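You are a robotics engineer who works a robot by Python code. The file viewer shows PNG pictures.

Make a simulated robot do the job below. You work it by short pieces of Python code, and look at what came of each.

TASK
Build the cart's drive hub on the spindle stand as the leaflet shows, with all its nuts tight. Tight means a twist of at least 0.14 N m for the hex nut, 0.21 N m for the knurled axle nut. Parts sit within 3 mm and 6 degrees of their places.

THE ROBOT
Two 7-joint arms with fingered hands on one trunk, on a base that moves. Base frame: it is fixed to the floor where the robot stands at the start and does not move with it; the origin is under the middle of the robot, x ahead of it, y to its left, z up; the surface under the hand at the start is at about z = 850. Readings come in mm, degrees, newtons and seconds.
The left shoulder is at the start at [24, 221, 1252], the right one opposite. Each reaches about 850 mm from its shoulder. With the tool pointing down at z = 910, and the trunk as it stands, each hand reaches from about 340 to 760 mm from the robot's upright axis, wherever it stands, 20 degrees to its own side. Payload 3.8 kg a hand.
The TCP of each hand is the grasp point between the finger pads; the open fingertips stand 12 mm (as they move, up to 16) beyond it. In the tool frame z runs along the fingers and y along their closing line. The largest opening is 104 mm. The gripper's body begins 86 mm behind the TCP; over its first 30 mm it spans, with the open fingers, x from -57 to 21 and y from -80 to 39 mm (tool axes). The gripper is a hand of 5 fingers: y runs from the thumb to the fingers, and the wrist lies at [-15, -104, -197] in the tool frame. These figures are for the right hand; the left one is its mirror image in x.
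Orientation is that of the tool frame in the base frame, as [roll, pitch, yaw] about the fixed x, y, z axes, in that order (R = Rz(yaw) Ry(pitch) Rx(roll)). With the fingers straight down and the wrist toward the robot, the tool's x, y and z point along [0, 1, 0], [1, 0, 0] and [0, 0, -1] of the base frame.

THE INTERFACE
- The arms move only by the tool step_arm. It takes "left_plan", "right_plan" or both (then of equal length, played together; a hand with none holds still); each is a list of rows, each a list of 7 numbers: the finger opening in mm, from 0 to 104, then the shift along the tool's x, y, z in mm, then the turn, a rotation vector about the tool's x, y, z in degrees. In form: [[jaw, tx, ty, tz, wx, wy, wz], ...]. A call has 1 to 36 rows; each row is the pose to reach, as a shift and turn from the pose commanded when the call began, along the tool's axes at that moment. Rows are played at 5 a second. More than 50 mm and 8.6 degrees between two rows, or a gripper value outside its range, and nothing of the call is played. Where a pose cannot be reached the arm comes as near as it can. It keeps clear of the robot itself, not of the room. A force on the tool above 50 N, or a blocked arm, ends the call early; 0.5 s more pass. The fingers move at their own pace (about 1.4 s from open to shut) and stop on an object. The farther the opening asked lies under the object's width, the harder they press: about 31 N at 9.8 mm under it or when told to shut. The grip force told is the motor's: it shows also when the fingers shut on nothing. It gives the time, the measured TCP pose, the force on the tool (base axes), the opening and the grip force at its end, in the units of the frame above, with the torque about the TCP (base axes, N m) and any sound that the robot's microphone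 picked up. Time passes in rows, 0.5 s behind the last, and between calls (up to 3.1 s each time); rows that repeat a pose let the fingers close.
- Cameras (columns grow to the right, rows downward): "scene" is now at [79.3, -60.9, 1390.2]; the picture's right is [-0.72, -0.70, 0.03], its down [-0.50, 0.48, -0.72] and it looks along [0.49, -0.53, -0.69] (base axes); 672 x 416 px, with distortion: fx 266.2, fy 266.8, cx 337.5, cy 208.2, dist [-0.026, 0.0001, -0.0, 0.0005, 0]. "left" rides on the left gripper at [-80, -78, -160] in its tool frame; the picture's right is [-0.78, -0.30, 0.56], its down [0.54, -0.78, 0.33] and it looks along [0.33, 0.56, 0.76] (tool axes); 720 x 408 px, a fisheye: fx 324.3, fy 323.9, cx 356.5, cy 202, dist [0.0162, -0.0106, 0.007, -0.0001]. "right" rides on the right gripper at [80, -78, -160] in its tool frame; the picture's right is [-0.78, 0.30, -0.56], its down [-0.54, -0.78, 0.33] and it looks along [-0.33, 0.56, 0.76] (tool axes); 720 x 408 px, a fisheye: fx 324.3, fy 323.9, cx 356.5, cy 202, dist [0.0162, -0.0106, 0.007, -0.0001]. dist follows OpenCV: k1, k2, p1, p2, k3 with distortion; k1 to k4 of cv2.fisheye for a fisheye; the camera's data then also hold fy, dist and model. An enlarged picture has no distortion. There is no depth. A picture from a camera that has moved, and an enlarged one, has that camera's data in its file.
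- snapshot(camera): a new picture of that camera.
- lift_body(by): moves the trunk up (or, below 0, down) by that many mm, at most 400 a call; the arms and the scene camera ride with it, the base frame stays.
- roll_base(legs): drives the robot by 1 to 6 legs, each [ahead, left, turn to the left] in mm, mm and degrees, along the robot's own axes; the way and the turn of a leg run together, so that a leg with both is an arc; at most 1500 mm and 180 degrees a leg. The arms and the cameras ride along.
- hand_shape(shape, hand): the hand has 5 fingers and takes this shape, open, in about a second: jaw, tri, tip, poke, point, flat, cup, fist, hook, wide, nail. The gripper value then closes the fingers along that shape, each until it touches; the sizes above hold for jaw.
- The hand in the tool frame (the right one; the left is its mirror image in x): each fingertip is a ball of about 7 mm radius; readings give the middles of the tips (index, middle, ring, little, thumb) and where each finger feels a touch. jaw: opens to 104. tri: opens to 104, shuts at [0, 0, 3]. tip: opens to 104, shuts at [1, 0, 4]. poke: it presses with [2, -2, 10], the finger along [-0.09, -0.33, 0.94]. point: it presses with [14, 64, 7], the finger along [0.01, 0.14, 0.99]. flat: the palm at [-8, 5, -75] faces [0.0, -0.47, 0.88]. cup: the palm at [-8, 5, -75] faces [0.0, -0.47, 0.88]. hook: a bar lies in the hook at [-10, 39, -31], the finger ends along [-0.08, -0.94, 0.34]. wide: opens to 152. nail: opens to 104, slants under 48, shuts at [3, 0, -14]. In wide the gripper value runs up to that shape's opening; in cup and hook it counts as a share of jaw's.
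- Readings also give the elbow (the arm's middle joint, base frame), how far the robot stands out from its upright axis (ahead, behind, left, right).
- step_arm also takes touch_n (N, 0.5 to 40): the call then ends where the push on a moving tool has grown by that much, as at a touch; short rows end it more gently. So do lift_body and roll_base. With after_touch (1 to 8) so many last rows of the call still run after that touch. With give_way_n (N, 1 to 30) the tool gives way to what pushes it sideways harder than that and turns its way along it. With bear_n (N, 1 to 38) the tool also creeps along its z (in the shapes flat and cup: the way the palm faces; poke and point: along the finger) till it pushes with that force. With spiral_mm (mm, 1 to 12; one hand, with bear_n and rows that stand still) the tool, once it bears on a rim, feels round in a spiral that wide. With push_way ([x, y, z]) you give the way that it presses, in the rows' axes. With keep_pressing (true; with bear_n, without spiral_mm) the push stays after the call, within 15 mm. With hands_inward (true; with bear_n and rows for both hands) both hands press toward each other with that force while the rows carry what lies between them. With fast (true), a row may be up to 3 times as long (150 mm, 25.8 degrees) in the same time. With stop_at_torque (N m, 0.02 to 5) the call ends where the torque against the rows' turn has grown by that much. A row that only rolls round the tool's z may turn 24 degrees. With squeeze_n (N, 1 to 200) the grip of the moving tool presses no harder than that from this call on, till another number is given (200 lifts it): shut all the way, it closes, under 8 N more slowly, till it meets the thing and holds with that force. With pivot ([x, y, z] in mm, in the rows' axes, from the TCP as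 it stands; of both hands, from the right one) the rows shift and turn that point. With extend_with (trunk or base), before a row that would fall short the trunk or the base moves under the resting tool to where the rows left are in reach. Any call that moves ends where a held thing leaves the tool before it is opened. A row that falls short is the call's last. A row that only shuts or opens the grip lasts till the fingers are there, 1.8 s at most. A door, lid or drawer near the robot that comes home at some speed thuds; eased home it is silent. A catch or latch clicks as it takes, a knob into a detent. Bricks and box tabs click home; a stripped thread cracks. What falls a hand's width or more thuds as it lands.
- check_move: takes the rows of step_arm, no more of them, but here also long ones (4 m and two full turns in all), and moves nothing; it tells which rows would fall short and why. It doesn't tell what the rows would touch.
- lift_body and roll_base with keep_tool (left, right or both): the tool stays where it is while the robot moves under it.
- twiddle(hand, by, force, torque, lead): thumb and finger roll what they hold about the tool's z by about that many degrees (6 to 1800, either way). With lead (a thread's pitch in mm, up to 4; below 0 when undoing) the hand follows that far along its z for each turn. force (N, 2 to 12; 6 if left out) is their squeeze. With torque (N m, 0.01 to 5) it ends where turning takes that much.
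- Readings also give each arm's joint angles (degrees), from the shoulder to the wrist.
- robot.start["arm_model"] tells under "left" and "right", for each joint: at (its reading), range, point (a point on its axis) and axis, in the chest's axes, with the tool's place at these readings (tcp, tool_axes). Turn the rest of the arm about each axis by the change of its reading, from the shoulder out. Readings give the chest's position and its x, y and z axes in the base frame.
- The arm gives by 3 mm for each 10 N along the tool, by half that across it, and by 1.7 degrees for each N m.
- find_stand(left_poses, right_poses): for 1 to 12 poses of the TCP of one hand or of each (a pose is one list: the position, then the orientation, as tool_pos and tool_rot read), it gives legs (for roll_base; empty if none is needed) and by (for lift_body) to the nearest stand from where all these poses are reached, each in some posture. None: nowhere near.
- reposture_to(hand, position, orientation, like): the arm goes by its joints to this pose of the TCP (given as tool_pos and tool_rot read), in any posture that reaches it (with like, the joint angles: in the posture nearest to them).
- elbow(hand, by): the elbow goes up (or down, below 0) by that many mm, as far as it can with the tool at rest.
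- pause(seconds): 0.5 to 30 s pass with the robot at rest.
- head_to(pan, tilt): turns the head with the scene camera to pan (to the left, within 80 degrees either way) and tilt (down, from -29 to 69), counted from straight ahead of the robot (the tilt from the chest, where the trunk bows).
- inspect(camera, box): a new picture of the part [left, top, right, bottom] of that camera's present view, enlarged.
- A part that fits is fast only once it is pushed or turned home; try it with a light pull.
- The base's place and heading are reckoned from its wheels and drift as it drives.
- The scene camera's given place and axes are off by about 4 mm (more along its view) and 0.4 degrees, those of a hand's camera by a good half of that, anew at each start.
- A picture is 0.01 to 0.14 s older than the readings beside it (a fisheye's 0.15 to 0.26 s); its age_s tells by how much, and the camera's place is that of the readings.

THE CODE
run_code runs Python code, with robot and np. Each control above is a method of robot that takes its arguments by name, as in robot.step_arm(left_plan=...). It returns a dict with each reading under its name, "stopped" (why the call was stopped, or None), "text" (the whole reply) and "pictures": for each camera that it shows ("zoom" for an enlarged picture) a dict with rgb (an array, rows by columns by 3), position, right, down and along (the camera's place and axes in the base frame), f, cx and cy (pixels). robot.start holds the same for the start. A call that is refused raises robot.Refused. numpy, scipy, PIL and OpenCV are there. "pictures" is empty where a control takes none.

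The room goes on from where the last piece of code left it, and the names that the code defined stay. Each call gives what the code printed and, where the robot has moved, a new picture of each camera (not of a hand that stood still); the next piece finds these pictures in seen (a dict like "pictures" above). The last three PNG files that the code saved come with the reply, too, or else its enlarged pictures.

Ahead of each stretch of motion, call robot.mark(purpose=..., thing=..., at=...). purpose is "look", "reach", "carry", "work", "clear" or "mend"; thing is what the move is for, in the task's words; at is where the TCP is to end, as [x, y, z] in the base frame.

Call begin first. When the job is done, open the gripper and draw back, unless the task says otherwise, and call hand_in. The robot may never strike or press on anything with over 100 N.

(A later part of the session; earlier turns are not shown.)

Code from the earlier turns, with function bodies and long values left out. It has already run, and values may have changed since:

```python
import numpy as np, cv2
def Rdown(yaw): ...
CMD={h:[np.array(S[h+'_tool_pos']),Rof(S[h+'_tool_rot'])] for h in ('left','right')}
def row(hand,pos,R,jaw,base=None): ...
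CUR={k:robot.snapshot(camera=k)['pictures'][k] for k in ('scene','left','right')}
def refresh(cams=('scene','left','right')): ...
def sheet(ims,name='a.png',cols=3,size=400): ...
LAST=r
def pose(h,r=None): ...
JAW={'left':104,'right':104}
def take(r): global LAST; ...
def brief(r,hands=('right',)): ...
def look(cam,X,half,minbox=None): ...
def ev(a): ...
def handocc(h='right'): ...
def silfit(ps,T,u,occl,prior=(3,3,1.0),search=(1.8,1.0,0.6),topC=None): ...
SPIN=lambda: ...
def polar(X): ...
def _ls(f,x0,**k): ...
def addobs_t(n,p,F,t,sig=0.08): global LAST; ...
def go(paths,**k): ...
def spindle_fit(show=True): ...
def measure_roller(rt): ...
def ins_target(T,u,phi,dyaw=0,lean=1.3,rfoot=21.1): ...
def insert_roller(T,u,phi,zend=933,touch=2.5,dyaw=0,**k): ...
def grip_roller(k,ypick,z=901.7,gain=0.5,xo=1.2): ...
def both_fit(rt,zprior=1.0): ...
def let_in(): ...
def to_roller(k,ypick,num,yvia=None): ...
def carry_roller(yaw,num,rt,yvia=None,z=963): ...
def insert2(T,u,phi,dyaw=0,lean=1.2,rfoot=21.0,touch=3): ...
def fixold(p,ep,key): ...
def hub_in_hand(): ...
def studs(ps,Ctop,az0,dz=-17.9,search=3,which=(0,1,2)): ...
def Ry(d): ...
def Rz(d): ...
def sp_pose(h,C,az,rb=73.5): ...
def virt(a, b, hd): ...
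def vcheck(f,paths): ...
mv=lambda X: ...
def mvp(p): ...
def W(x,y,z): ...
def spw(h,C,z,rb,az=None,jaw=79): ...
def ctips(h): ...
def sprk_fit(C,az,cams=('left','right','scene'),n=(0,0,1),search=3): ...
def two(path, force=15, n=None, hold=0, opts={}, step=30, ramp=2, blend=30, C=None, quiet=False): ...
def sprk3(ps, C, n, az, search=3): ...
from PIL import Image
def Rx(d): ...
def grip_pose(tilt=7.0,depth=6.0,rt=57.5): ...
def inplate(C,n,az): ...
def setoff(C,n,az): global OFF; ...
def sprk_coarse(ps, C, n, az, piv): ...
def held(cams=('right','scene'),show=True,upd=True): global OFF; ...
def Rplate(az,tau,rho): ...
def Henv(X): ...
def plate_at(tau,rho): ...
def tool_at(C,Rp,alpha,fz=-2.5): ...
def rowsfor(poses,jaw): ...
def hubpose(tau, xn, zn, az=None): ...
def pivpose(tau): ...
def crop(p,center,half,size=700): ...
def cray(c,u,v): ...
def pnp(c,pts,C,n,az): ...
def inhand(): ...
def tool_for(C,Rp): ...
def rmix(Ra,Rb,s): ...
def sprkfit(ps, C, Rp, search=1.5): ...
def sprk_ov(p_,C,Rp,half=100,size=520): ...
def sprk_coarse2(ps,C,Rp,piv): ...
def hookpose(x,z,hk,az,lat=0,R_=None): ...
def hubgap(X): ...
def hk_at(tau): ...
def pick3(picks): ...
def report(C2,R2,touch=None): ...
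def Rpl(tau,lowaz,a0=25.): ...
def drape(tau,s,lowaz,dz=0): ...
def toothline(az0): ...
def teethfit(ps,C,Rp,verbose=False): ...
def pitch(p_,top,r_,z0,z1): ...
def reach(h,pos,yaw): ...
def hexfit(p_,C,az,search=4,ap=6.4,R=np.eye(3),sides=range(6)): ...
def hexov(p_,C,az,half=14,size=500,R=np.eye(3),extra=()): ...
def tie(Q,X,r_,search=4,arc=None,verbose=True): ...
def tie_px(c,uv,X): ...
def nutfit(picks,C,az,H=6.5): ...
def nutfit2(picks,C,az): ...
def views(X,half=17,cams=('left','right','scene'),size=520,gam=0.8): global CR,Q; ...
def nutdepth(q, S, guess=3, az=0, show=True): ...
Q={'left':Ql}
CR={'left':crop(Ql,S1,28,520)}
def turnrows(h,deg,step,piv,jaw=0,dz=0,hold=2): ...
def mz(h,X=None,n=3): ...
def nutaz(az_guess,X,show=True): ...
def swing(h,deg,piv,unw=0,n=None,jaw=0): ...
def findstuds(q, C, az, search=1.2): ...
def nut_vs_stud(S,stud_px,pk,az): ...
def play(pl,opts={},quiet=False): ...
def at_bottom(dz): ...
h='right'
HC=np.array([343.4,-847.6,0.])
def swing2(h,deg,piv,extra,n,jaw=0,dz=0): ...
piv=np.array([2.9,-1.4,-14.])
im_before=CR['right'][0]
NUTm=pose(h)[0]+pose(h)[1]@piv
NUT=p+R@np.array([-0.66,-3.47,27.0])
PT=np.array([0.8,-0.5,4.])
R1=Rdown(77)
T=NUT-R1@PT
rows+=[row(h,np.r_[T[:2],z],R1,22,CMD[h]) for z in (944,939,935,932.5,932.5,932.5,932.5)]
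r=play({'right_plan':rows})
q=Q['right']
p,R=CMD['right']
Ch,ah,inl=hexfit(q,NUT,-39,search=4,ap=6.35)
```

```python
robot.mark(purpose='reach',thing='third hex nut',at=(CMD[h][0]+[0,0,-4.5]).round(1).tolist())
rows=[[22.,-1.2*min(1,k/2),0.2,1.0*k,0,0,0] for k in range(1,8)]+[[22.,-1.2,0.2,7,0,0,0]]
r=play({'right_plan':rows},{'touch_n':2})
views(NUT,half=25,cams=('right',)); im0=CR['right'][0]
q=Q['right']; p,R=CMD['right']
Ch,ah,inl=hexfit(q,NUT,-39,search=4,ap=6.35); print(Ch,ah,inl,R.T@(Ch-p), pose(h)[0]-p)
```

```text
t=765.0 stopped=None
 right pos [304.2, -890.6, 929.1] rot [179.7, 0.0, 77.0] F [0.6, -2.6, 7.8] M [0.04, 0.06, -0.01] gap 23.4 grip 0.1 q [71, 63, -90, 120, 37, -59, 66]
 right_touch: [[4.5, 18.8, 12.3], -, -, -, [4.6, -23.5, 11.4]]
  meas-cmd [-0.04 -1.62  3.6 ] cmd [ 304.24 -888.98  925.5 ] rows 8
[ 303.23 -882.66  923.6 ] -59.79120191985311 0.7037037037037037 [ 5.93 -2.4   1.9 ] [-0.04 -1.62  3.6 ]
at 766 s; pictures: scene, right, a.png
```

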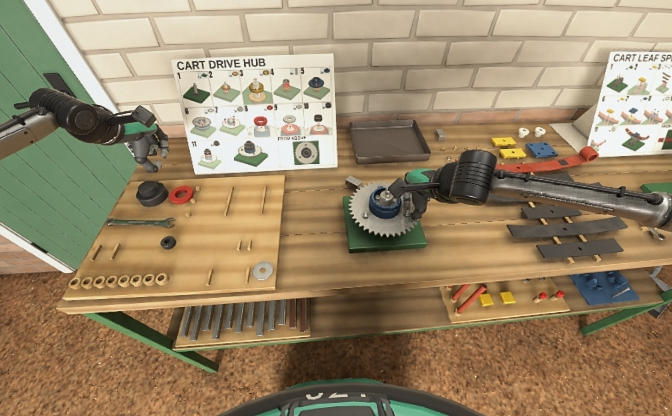

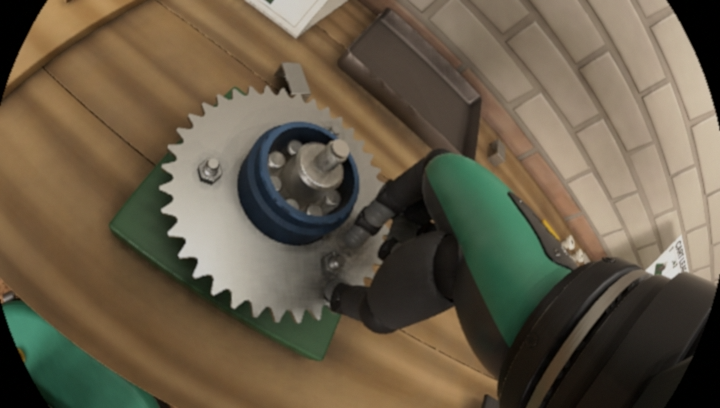

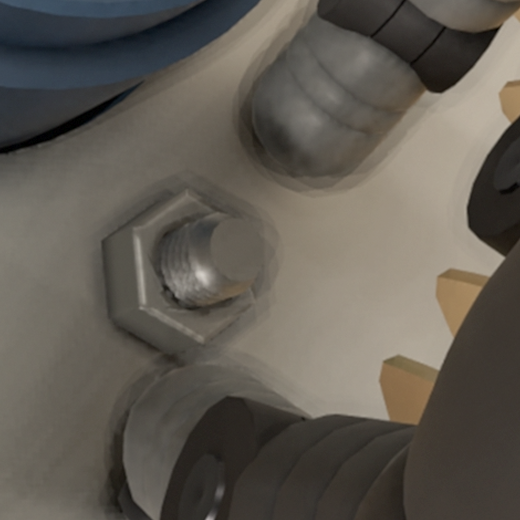

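```python
def nut_in_tool(h,guess_px=None,az=-39,half=25,show=True,ztop=923.6,guess=None):
    p,R=CMD[h]; dz=pose(h)[0][2]-p[2]
    X=(p+R@np.array([1,0,0])) if guess is None else np.array(guess,float); X[2]=ztop-dz
    views(X,half=half,cams=(h,)); q=Q[h]
    if guess_px is not None:
        o,d=cray(h,*guess_px); X=o+d*(X[2]-o[2])/d[2]
    best=None
    for a0 in (az,):
        C,a,inl=hexfit(q,X,a0,search=6,ap=6.35)
    t=R.T@(C-p); 
    if show: sheet([CR[h][0],hexov(q,C,a,14,520)],size=520,cols=2)
    return t,a,inl,C
t,a,inl,C=nut_in_tool(h,guess=[303,-884,0]); print(t,a,inl,C,LAST['right_fingertips'])
```

```text
[ 9.99 -6.41  5.5 ] -58.520838501624986 0.6481481481481481 [ 300.24 -877.8   920.  ] [[0.6, 18.4, 3.7], [-9.0, -3.3, -46.8], [-25.0, -6.8, -55.0], [-36.0, -8.1, -61.1], [0.4, -19.1, 3.2]]
at 770 s; pictures: a.png
```

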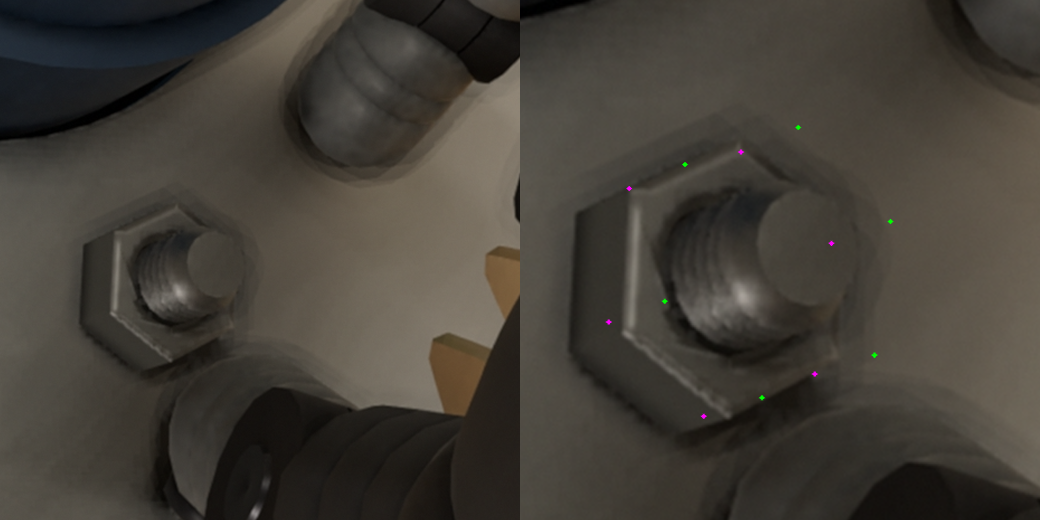

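```python
a0=seen['right']['rgb'].copy() if 'right' in seen else None
r=robot.pause(seconds=0.5); take(r); brief(r,('right',)); print(pose(h)[0]-CMD[h][0])
refresh(); a1=CUR['right']['rgb']
Image.fromarray(np.vstack([a0,a1])[:,80:560]).resize((960,1632),Image.LANCZOS).save('b.png')
qs=look('scene',np.r_[HC[:2],900],130); Image.fromarray(crop(qs,np.r_[HC[:2],900],130,800)[0]).save('c.png')
```

```text
t=773.5 stopped=None
 right pos [304.2, -890.9, 929.0] rot [179.7, 0.1, 77.0] F [0.0, -2.4, 7.3] M [0.08, 0.04, -0.03] gap 23.5 grip 0.0 q [71, 63, -90, 120, 37, -59, 66]
 left_mean force: [0.06, 0.15, -0.14] | right_mean force: [-0.52, -2.49, 9.68] | right_touch: [[4.0, 19.9, 12.0], -, -, -, [3.7, -22.9, 12.3]]
[-0.04 -1.92  3.5 ]
at 775 s; pictures: scene, b.png, c.png
```

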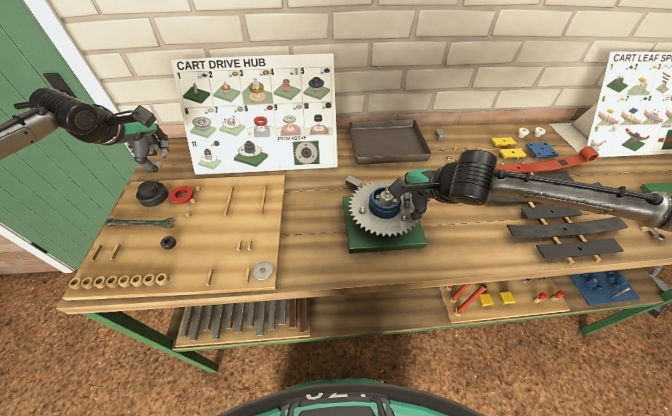

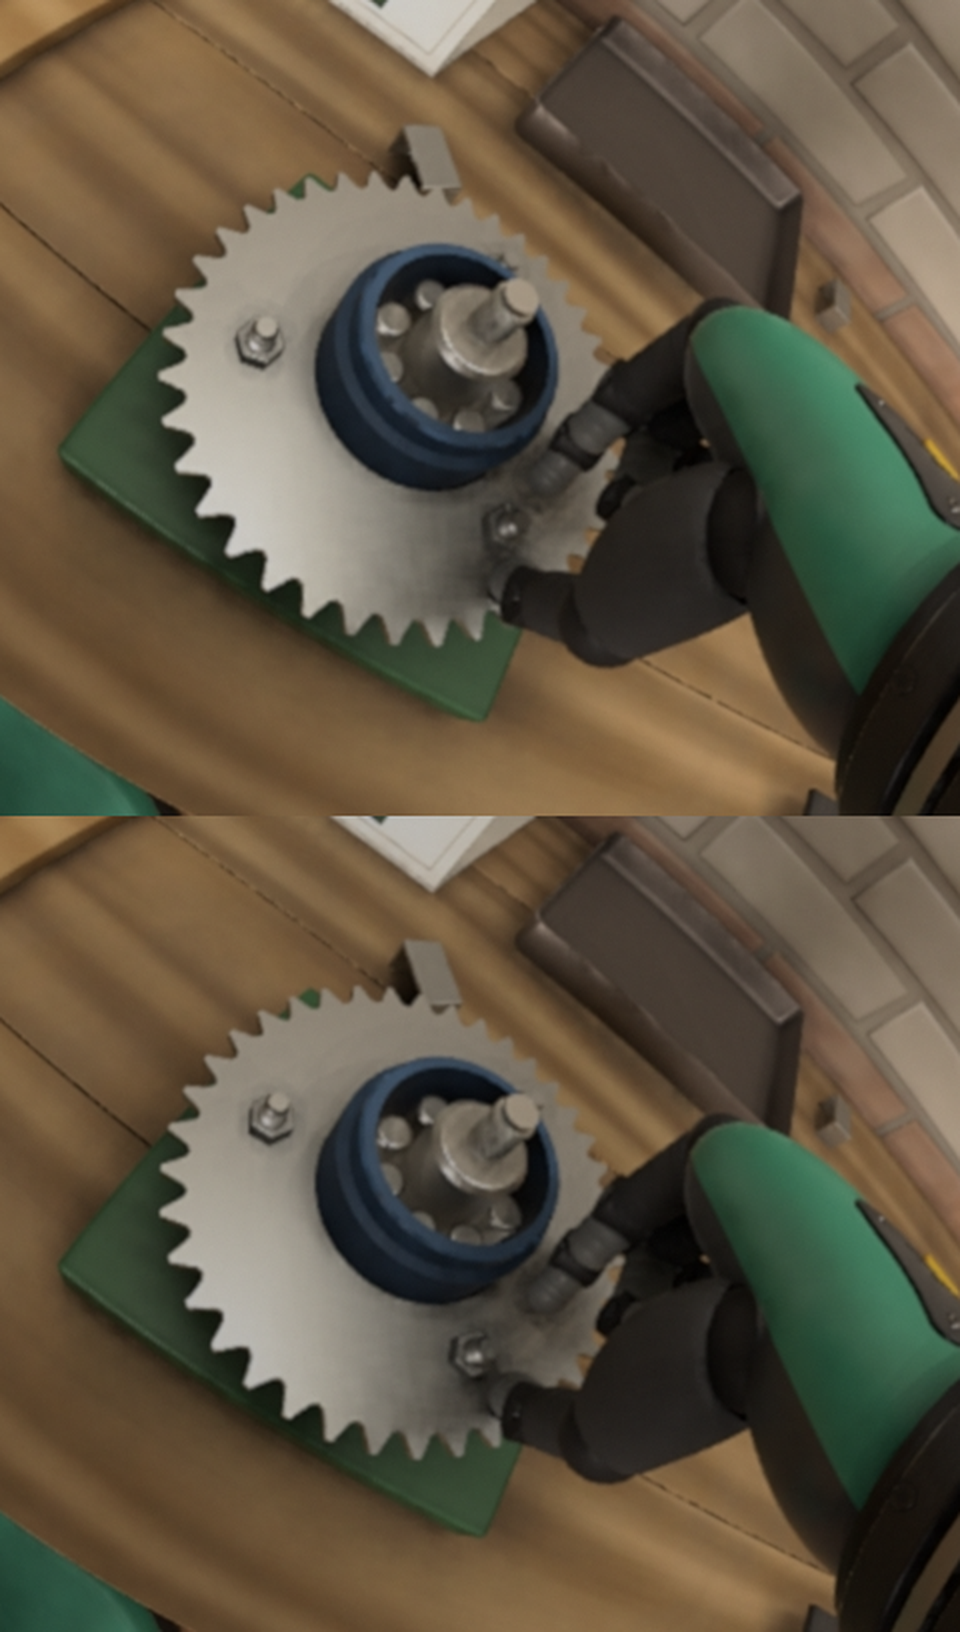

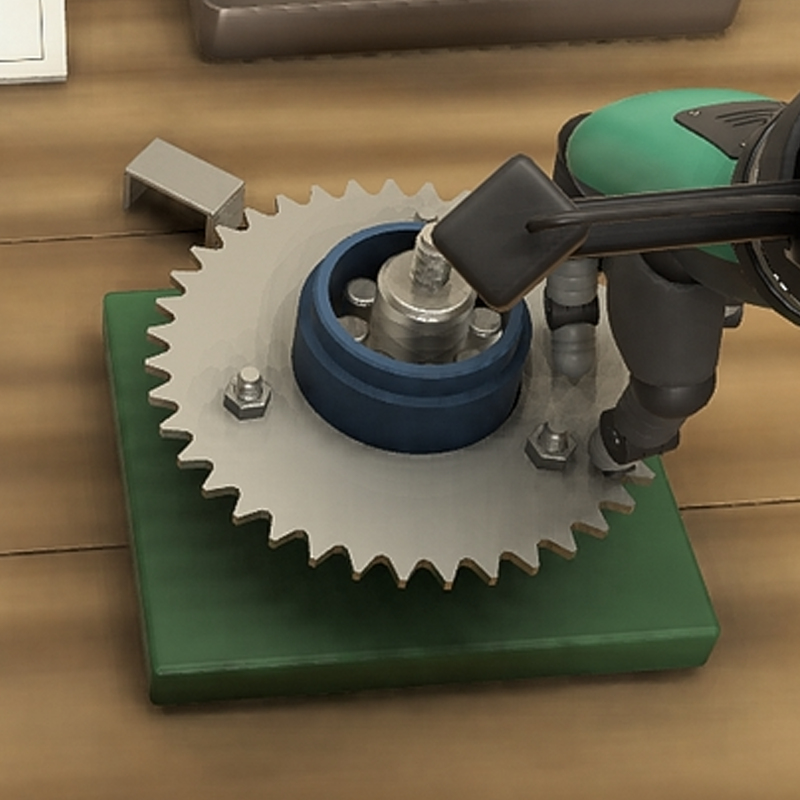

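```python
robot.mark(purpose='mend',thing='third hex nut',at=(CMD[h][0]+[0,0,7]).round(1).tolist())
r=play({'right_plan':[[22.,0,0,-4,0,0,0],[22.,0,0,-7,0,0,0],[22.,0,0,-7,0,0,0],[22.,0,0,-7,0,0,0]]})
p,R=CMD[h]
views(np.r_[HC[:2],923.6]+54*ev(-152),half=30,cams=('right',))
```

```text
t=776.2 stopped=None
 right pos [303.7, -888.4, 931.5] rot [-179.9, 0.1, 77.2] F [0.7, 0.7, -0.2] M [-0.01, 0.04, 0.03] gap 23.1 grip 0.2 q [71, 63, -90, 120, 38, -60, 66]
 left_mean force: [-0.67, 0.11, -0.13] | right_mean force: [-0.07, -0.11, 0.03]
  meas-cmd [-0.54  0.58 -1.  ] cmd [ 304.24 -888.98  932.5 ] rows 4
at 776 s; pictures: scene, a.png
```

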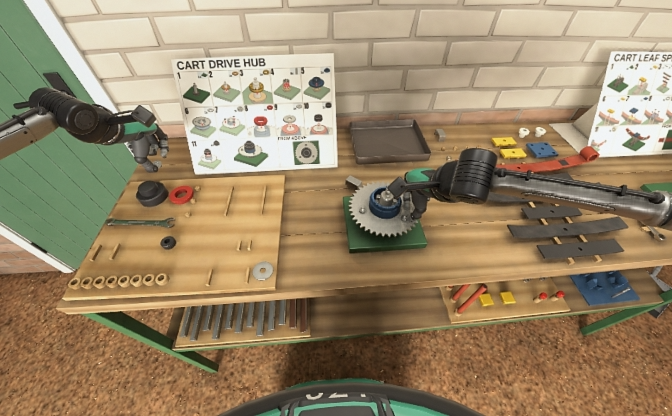

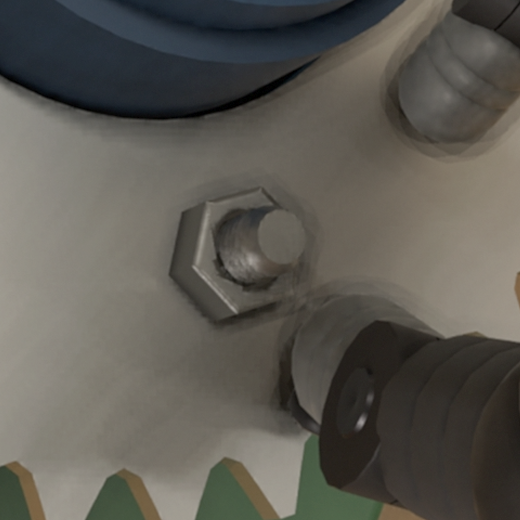

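```python
X0=np.r_[HC[:2],923.6]+54*ev(-152)
t,a,inl,C=nut_in_tool(h,guess=X0,az=-57); print(t,a,inl,C,'stud az',np.degrees(np.arctan2(*(C-HC)[1::-1])),np.hypot(*(C-HC)[:2]))
```

```text
[ 15.73 -11.94   7.9 ] -60.13796904073305 0.8518518518518519 [ 296.15 -870.97  924.6 ] stud az -153.68706547340759 52.716845149464476
at 776 s; pictures: a.png
```

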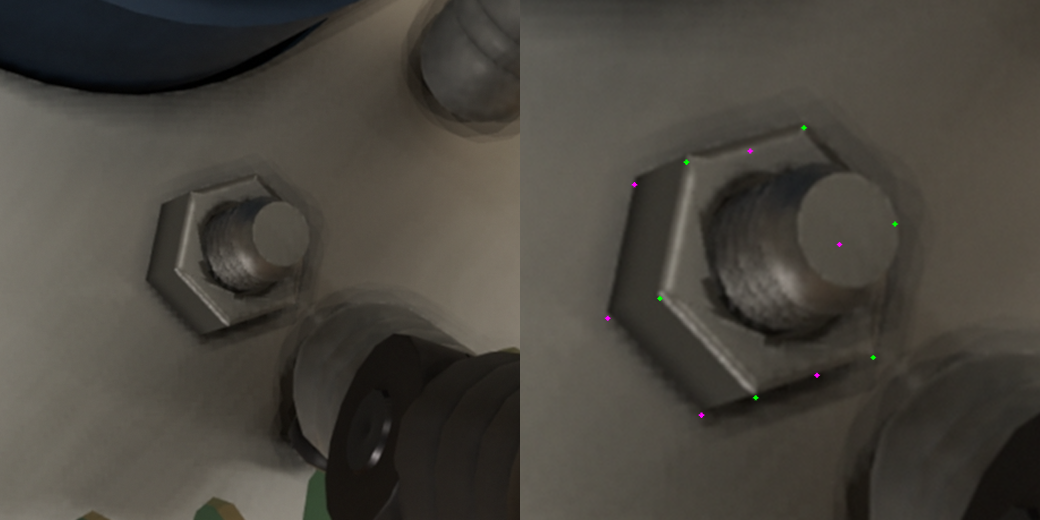

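```python
p,R=CMD[h]; NUT=p+R@np.array([t[0],t[1],0]); R1=Rdown(57)
def at(tx,ty,Rk,z): x=NUT-Rk@np.array([tx,ty,0]); x[2]=z; return x
rows=[]
for (tx,ty),s in zip([(14.5,-8),(11.5,-4),(7,-1.5),(3,-0.6),(0.4,-0.3),(0.4,-0.3),(0.4,-0.3),(0.4,-0.3)],(0.15,0.4,0.65,0.85,1,1,1,1)):
    Rk=rmix(R,R1,s); rows.append(row(h,at(tx,ty,Rk,932.5),Rk,22,CMD[h]))
robot.mark(purpose='reach',thing='third hex nut',at=at(0.4,-0.3,R1,932.5).round(1).tolist())
print(robot.check_move(right_plan=rows)['text'][:60])
r=play({'right_plan':rows})
t,a,inl,C=nut_in_tool(h,az=-60); print(t,a,inl,C,'stud az',np.degrees(np.arctan2(*(C-HC)[1::-1])),LAST['right_fingertips'])
```

```text
every row is in reach
right fingertips at the last pose, as 
t=777.9 stopped=None
 right pos [294.7, -871.5, 932.1] rot [179.9, 0.1, 57.1] F [-0.3, -0.1, 0.0] M [0.03, -0.01, -0.02] gap 23.1 grip 0.0 q [70, 56, -89, 122, 32, -79, 89]
 left_mean force: [0.17, -0.14, 0.08] | right_mean force: [0.34, 0.07, 0.11]
  meas-cmd [-1.48 -0.03 -0.4 ] cmd [ 296.18 -871.47  932.5 ] rows 8
[ 1.31 -0.66  8.5 ] -60.18451666793074 0.8148148148148148 [ 296.34 -870.01  924.  ] stud az -154.5401625771896 [[-0.1, 17.6, 3.8], [-9.0, -3.3, -46.8], [-25.0, -6.8, -55.0], [-36.0, -8.1, -61.1], [-0.5, -19.3, 2.5]]
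at 778 s; pictures: scene, right, a.png
```

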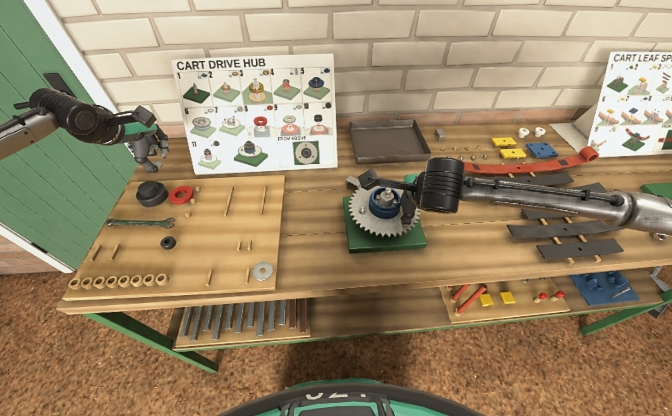

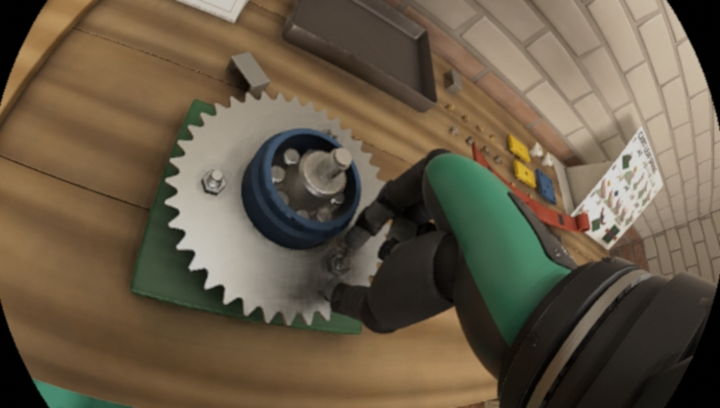

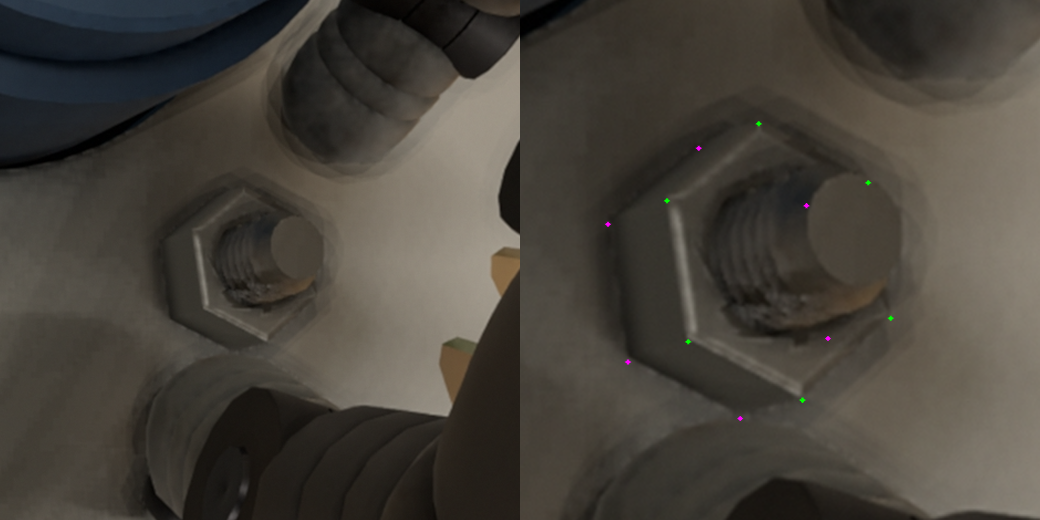

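```python
robot.mark(purpose='work',thing='third hex nut, tightened',at=(CMD[h][0]+[0,0,-4]).round(1).tolist())
rows=[[18.,0.7,0,2.0,0,0,0],[15.,0.7,0,3.8,0,0,0],[0.,0.7,0,4.0,0,0,0],[0.,0.7,0,4.0,0,0,0],[0.,0.7,0,4.0,0,0,0]]
r=play({'right_plan':rows},{'squeeze_n':26})
print(LAST['right_fingertips'])
p,R=CMD[h]; views(p+R@np.array([0.5,-0.7,4]),half=22,cams=('right',))
```

```text
t=779.7 stopped=None
 right pos [297.7, -870.5, 930.0] rot [179.9, 0.1, 57.1] F [-0.3, 0.2, 2.3] M [0.0, -0.01, -0.01] gap 11.9 grip 5.5 q [69, 56, -89, 122, 31, -79, 89]
 left_mean force: [0.1, 0.05, -0.31] | right_mean force: [-0.06, 0.18, 2.78] | right_touch: [[0.9, 6.2, 5.7], -, -, -, [0.7, -5.9, 3.8]]
  meas-cmd [1.14 0.38 1.5 ] cmd [ 296.56 -870.88  928.5 ] rows 5
[[0.9, 8.3, 3.4], [-9.2, -2.9, -50.4], [-24.8, -5.7, -58.7], [-36.4, -7.5, -65.5], [-0.8, -9.0, 1.2]]
at 780 s; pictures: scene, right, a.png
```

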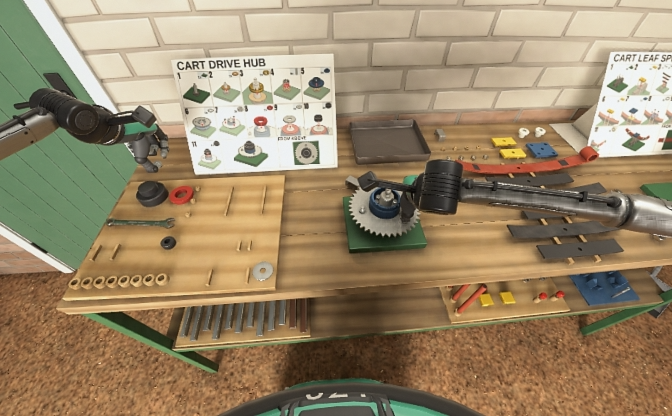

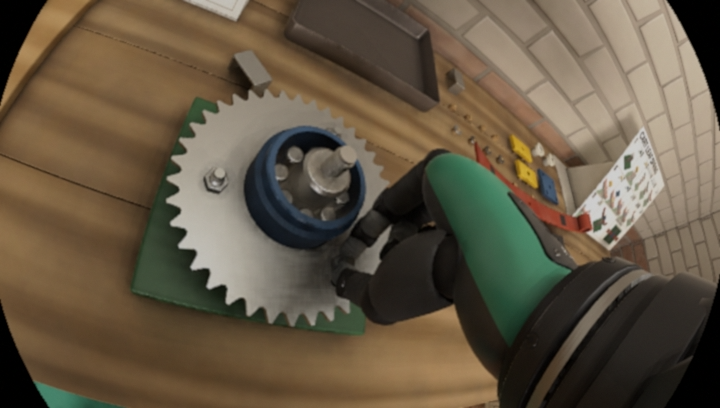

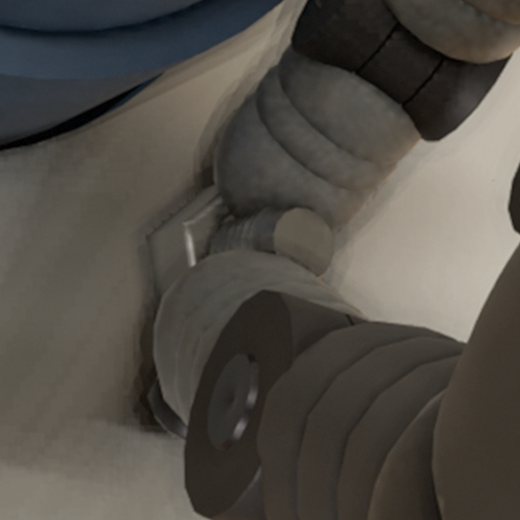

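```python
piv=np.array([0.6,-0.3,4.])
im_before=CR['right'][0]
NUTm=pose(h)[0]+pose(h)[1]@piv
r=play({'right_plan':turnrows(h,40,2.3,piv,hold=0)},opts=dict(stop_at_torque=0.21))
print(np.array(LAST['right_fingertips'])[[0,4]]); print('twist',mz(h,NUTm,2), LAST['right_mean force'], LAST['right_finger_gap'], LAST['right_grasp_force'],LAST.get('right_touch'))
p,R=CMD[h]; views(p+R@np.array([0.5,-0.7,4]),half=22,cams=('right',))
sheet([im_before,CR['right'][0]],cols=2,size=520)
```

```text
t=783.7 stopped=None
 right pos [298.2, -869.6, 930.5] rot [179.9, -0.7, 17.2] F [6.9, 2.0, 4.1] M [-0.04, -0.04, 0.03] gap 2.7 grip 26.7 q [67, 41, -84, 112, 36, -107, 122]
 right_touch: [[-2.7, 4.5, 9.7], -, -, -, [-5.9, -5.6, 5.8]]
  meas-cmd [2.06 1.21 2.01] cmd [ 296.14 -870.81  928.49] rows 18
[[ 1.6  4.7  3.1]
 [-1.7 -6.6  1.4]]
twist [0.009, 0.018] [6.83, 1.98, 3.33] 2.7 25.8 [[-2.7, 4.8, 10.4], None, None, None, [-6.0, -6.2, 6.0]]
at 785 s; pictures: scene, right, a.png
```

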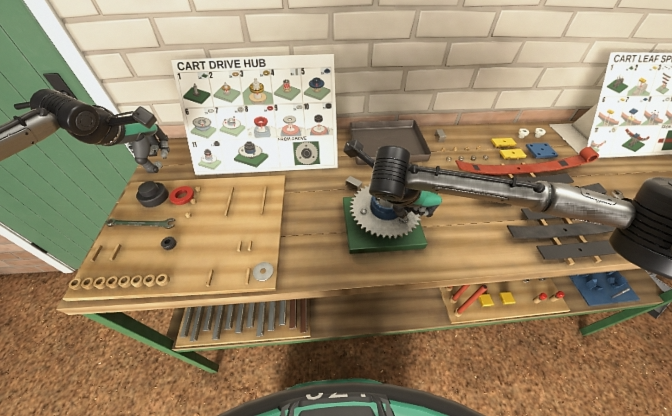

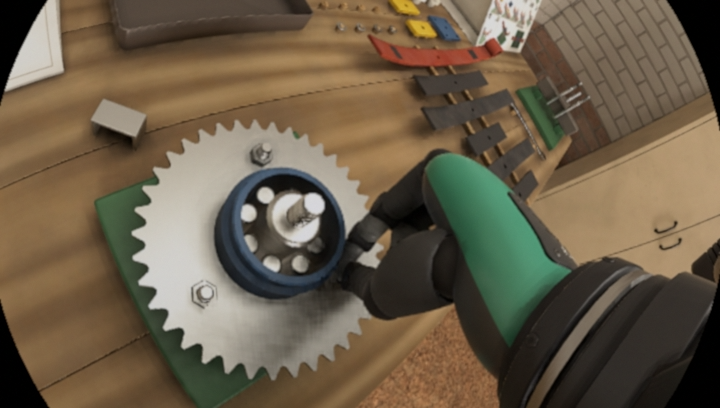

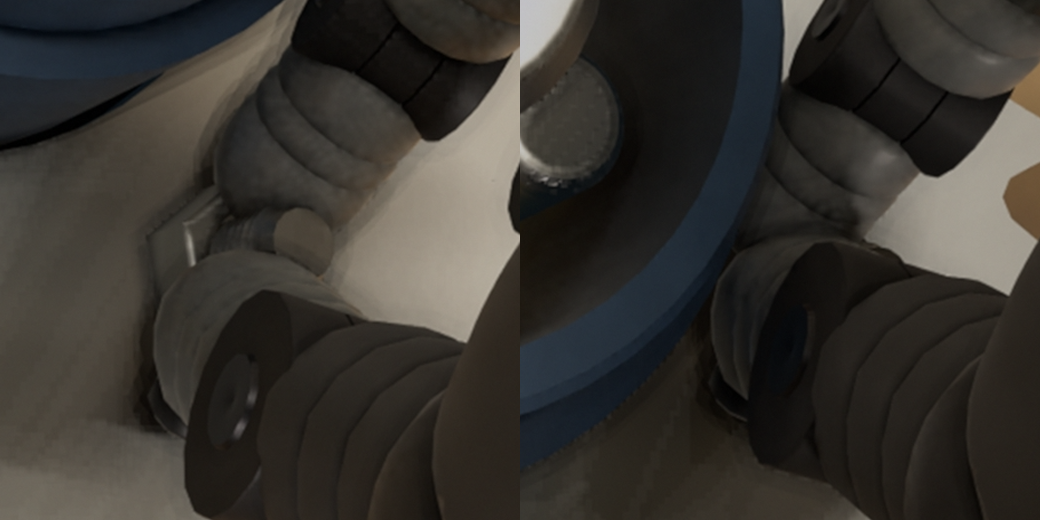

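```python
p,R=CMD[h]
robot.mark(purpose='mend',thing='third hex nut',at=(p+[0,0,4]).round(1).tolist())
r=play({'right_plan':[[12.,0,0,-1.5,0,0,0],[22.,0,0,-3,0,0,0],[22.,0,0,-4,0,0,0]]},{'squeeze_n':6},quiet=True)
r=play({'right_plan':turnrows(h,-30,7.5,piv,jaw=22,hold=3)})
t,a,inl,C=nut_in_tool(h,az=-60); print(t,a,inl,C,'stud az',np.degrees(np.arctan2(*(C-HC)[1::-1])),LAST['right_fingertips'])
```

```text
t=787.3 stopped=None
 right pos [296.1, -870.7, 931.0] rot [-180.0, 0.2, 46.9] F [-0.5, 0.1, -0.1] M [0.0, 0.03, 0.0] gap 20.8 grip 0.1 q [70, 52, -89, 121, 32, -87, 98]
 left_mean force: [0.19, 0.03, 0.24] | right_mean force: [0.47, 0.34, 0.02]
  meas-cmd [-0.34  0.29 -1.49] cmd [ 296.44 -870.99  932.49] rows 7
[-3.1  -2.49  7.4 ] -61.028756346663364 0.7407407407407407 [ 292.5  -871.55  925.09] stud az -154.79599061136287 [[0.5, 17.5, 3.8], [-8.3, -2.6, -47.4], [-24.7, -6.8, -54.6], [-36.4, -9.5, -61.9], [0.5, -19.1, 3.4]]
at 787 s; pictures: scene, right, a.png
```

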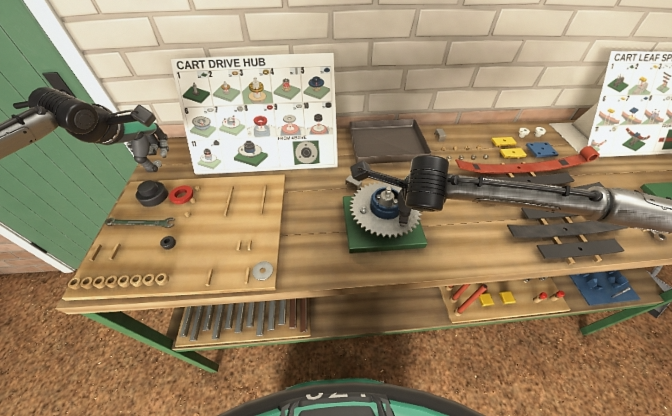

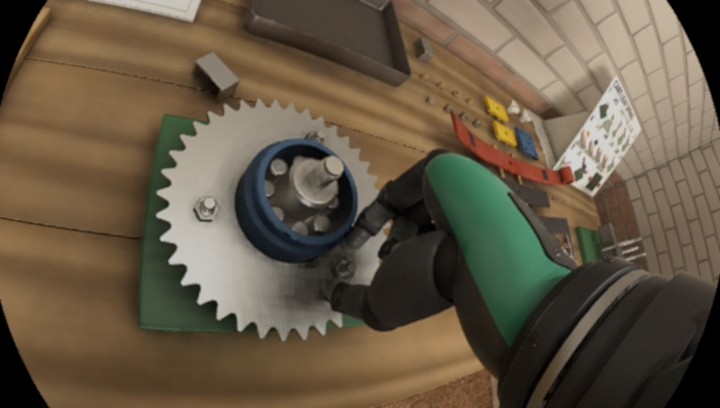

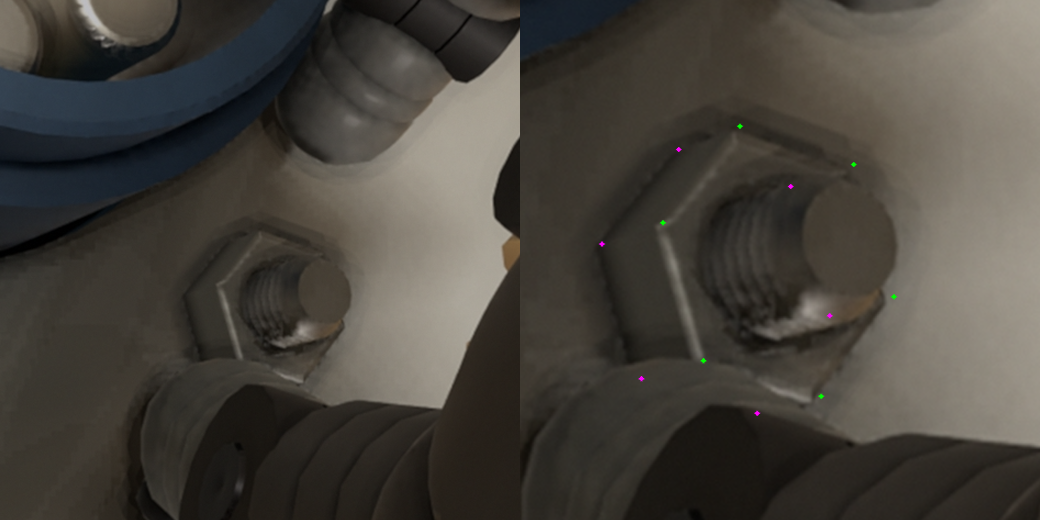

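```python
p,R=CMD[h]; NUT=p+R@np.array([t[0],t[1],0]); R1=Rdown(60)
rows=[]
for s in (0.35,0.7,1,1,1,1):
    Rk=rmix(R,R1,s); tx,ty=np.array(t[:2])*(1-s)+np.array([1.8,-0.6])*s; rows.append(row(h,at(tx,ty,Rk,932.5),Rk,22,CMD[h]))
robot.mark(purpose='mend',thing='third hex nut',at=at(1.8,-0.6,R1,932.5).round(1).tolist())
r=play({'right_plan':rows})
t,a,inl,C=nut_in_tool(h,az=-60); print(t,a,inl,C,'stud az',np.degrees(np.arctan2(*(C-HC)[1::-1])),LAST['right_fingertips'])
```

```text
t=788.6 stopped=None
 right pos [290.9, -873.9, 933.5] rot [-179.9, 0.0, 59.7] F [-0.2, -0.7, 0.5] M [0.01, 0.0, -0.01] gap 20.8 grip 0.1 q [70, 58, -90, 124, 32, -77, 87]
 left_mean force: [0.16, -0.32, 0.03] | right_mean force: [0.37, 0.42, -0.43]
  meas-cmd [-1.23 -0.49  1.  ] cmd [ 292.13 -873.41  932.5 ] rows 6
[0.78 0.78 9.9 ] -61.25951758260244 0.6296296296296297 [ 293.19 -873.13  922.6 ] stud az -153.0520624114092 [[0.5, 17.5, 3.8], [-8.3, -2.6, -47.4], [-24.7, -6.8, -54.6], [-36.4, -9.5, -61.9], [0.5, -19.1, 3.4]]
at 789 s; pictures: scene, right, a.png
```

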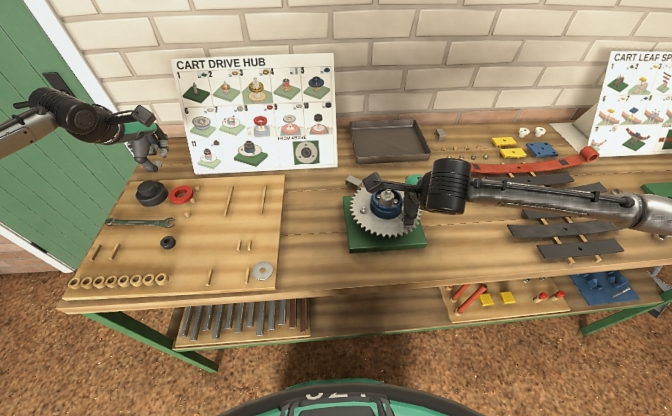

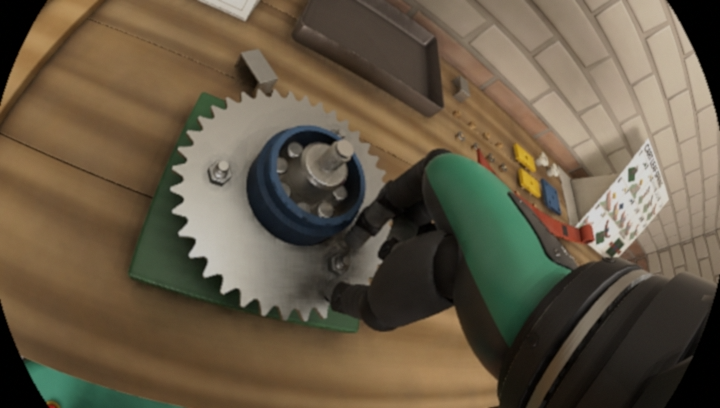

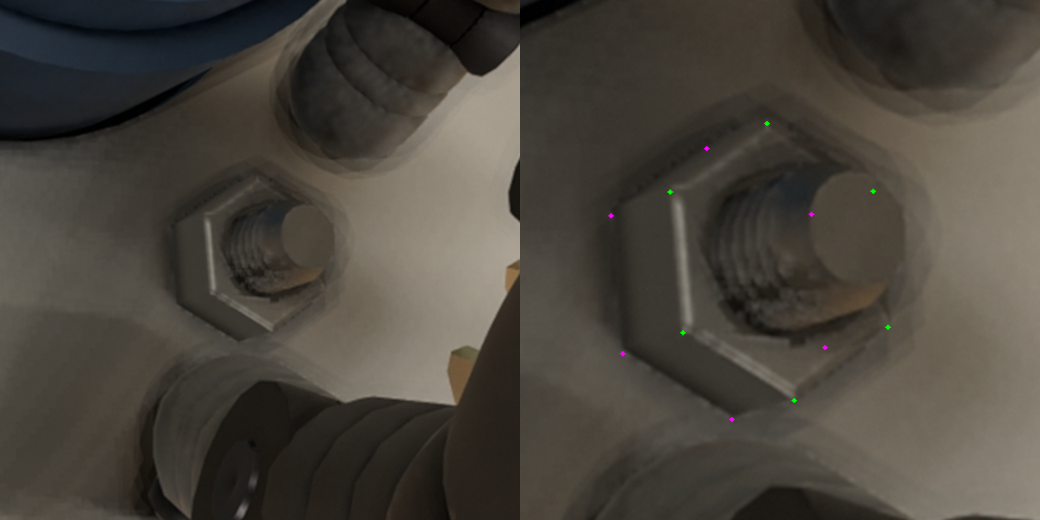

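```python
rows=[[19.,-1.2,0,1.5,0,0,0],[18.,-2.3,0,3.3,0,0,0]]+[[18.,-2.3,0,3.3,0,0,0]]*3
r=play({'right_plan':rows})
t,a,inl,C=nut_in_tool(h,az=-60); print(t,a,inl,C,'stud az',np.degrees(np.arctan2(*(C-HC)[1::-1])),LAST['right_fingertips'])
```

```text
t=789.7 stopped=None
 right pos [290.5, -876.1, 931.2] rot [-180.0, 0.1, 60.0] F [0.2, -1.0, 2.2] M [0.02, 0.04, -0.05] gap 15.9 grip 0.0 q [70, 58, -90, 123, 32, -76, 86]
 left_mean force: [0.01, 0.28, -0.08] | right_mean force: [-0.01, -1.34, 3.09] | right_touch: [-, -, -, -, [3.6, -19.4, 12.9]]
  meas-cmd [-0.48 -0.7   2.  ] cmd [ 290.98 -875.4   929.2 ] rows 5
[ 7.29 -0.01  7.6 ] -62.41374126913633 0.7222222222222222 [ 294.61 -869.08  921.6 ] stud az -156.23299501915403 [[-0.1, 15.8, 4.4], [-8.8, -3.1, -46.9], [-24.7, -6.8, -54.6], [-36.4, -9.5, -61.9], [-0.4, -16.5, 2.5]]
at 791 s; pictures: scene, right, a.png
```

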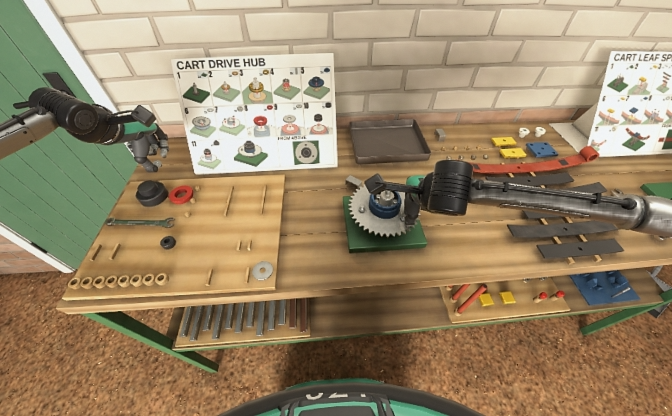

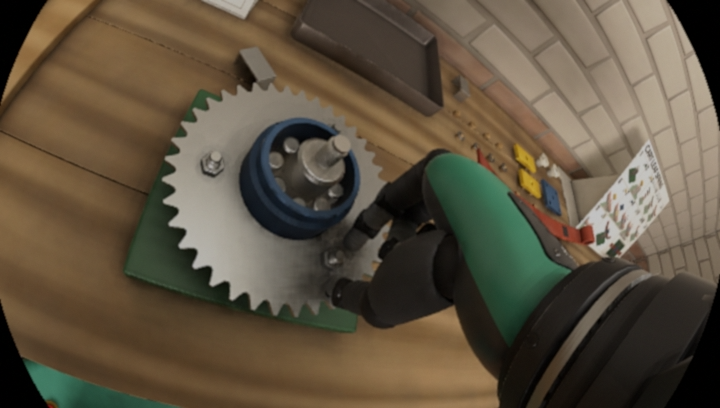

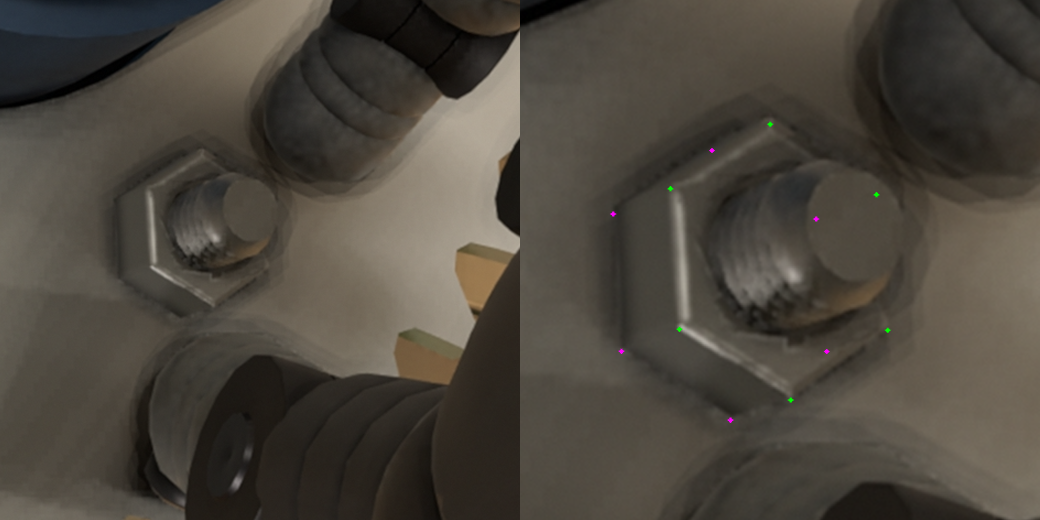

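```python
robot.mark(purpose='mend',thing='third hex nut',at=(CMD[h][0]+[0,0,3]).round(1).tolist())
r=play({'right_plan':[[18.,0,0,-3.0,0,0,0],[18.,3,-0.5,-3.2,0,0,0]]+[[18.,6.5,-1,-3.2,0,0,0]]*4})
t,a,inl,C=nut_in_tool(h,az=-63); print(t,a,inl,C,'stud az',np.degrees(np.arctan2(*(C-HC)[1::-1])),LAST['right_fingertips'])
im1=CR['right'][0]
qs=look('scene',C,45); sheet([im1,hexov(Q['right'],C,a,14,520),crop(qs,C,45,520)[0]],cols=3,size=520)
```

```text
t=792.1 stopped=None
 right pos [293.4, -869.5, 931.5] rot [-179.9, 0.1, 60.1] F [0.1, 0.4, -0.5] M [-0.01, 0.0, 0.04] gap 15.9 grip 0.0 q [70, 57, -89, 123, 32, -77, 87]
 left_mean force: [-0.1, -0.24, -0.08] | right_mean force: [-0.01, 0.11, -0.19]
  meas-cmd [ 0.04 -0.23 -0.9 ] cmd [ 293.36 -869.27  932.4 ] rows 6
[0.62 0.96 7.9 ] -63.134518763412295 0.7037037037037037 [ 294.5  -869.22  924.5 ] stud az -156.15008592222637 [[0.8, 15.4, 3.6], [-8.8, -3.1, -46.9], [-24.8, -7.5, -55.4], [-36.4, -9.5, -61.9], [-0.4, -16.5, 2.5]]
at 792 s; pictures: scene, right, a.png
```

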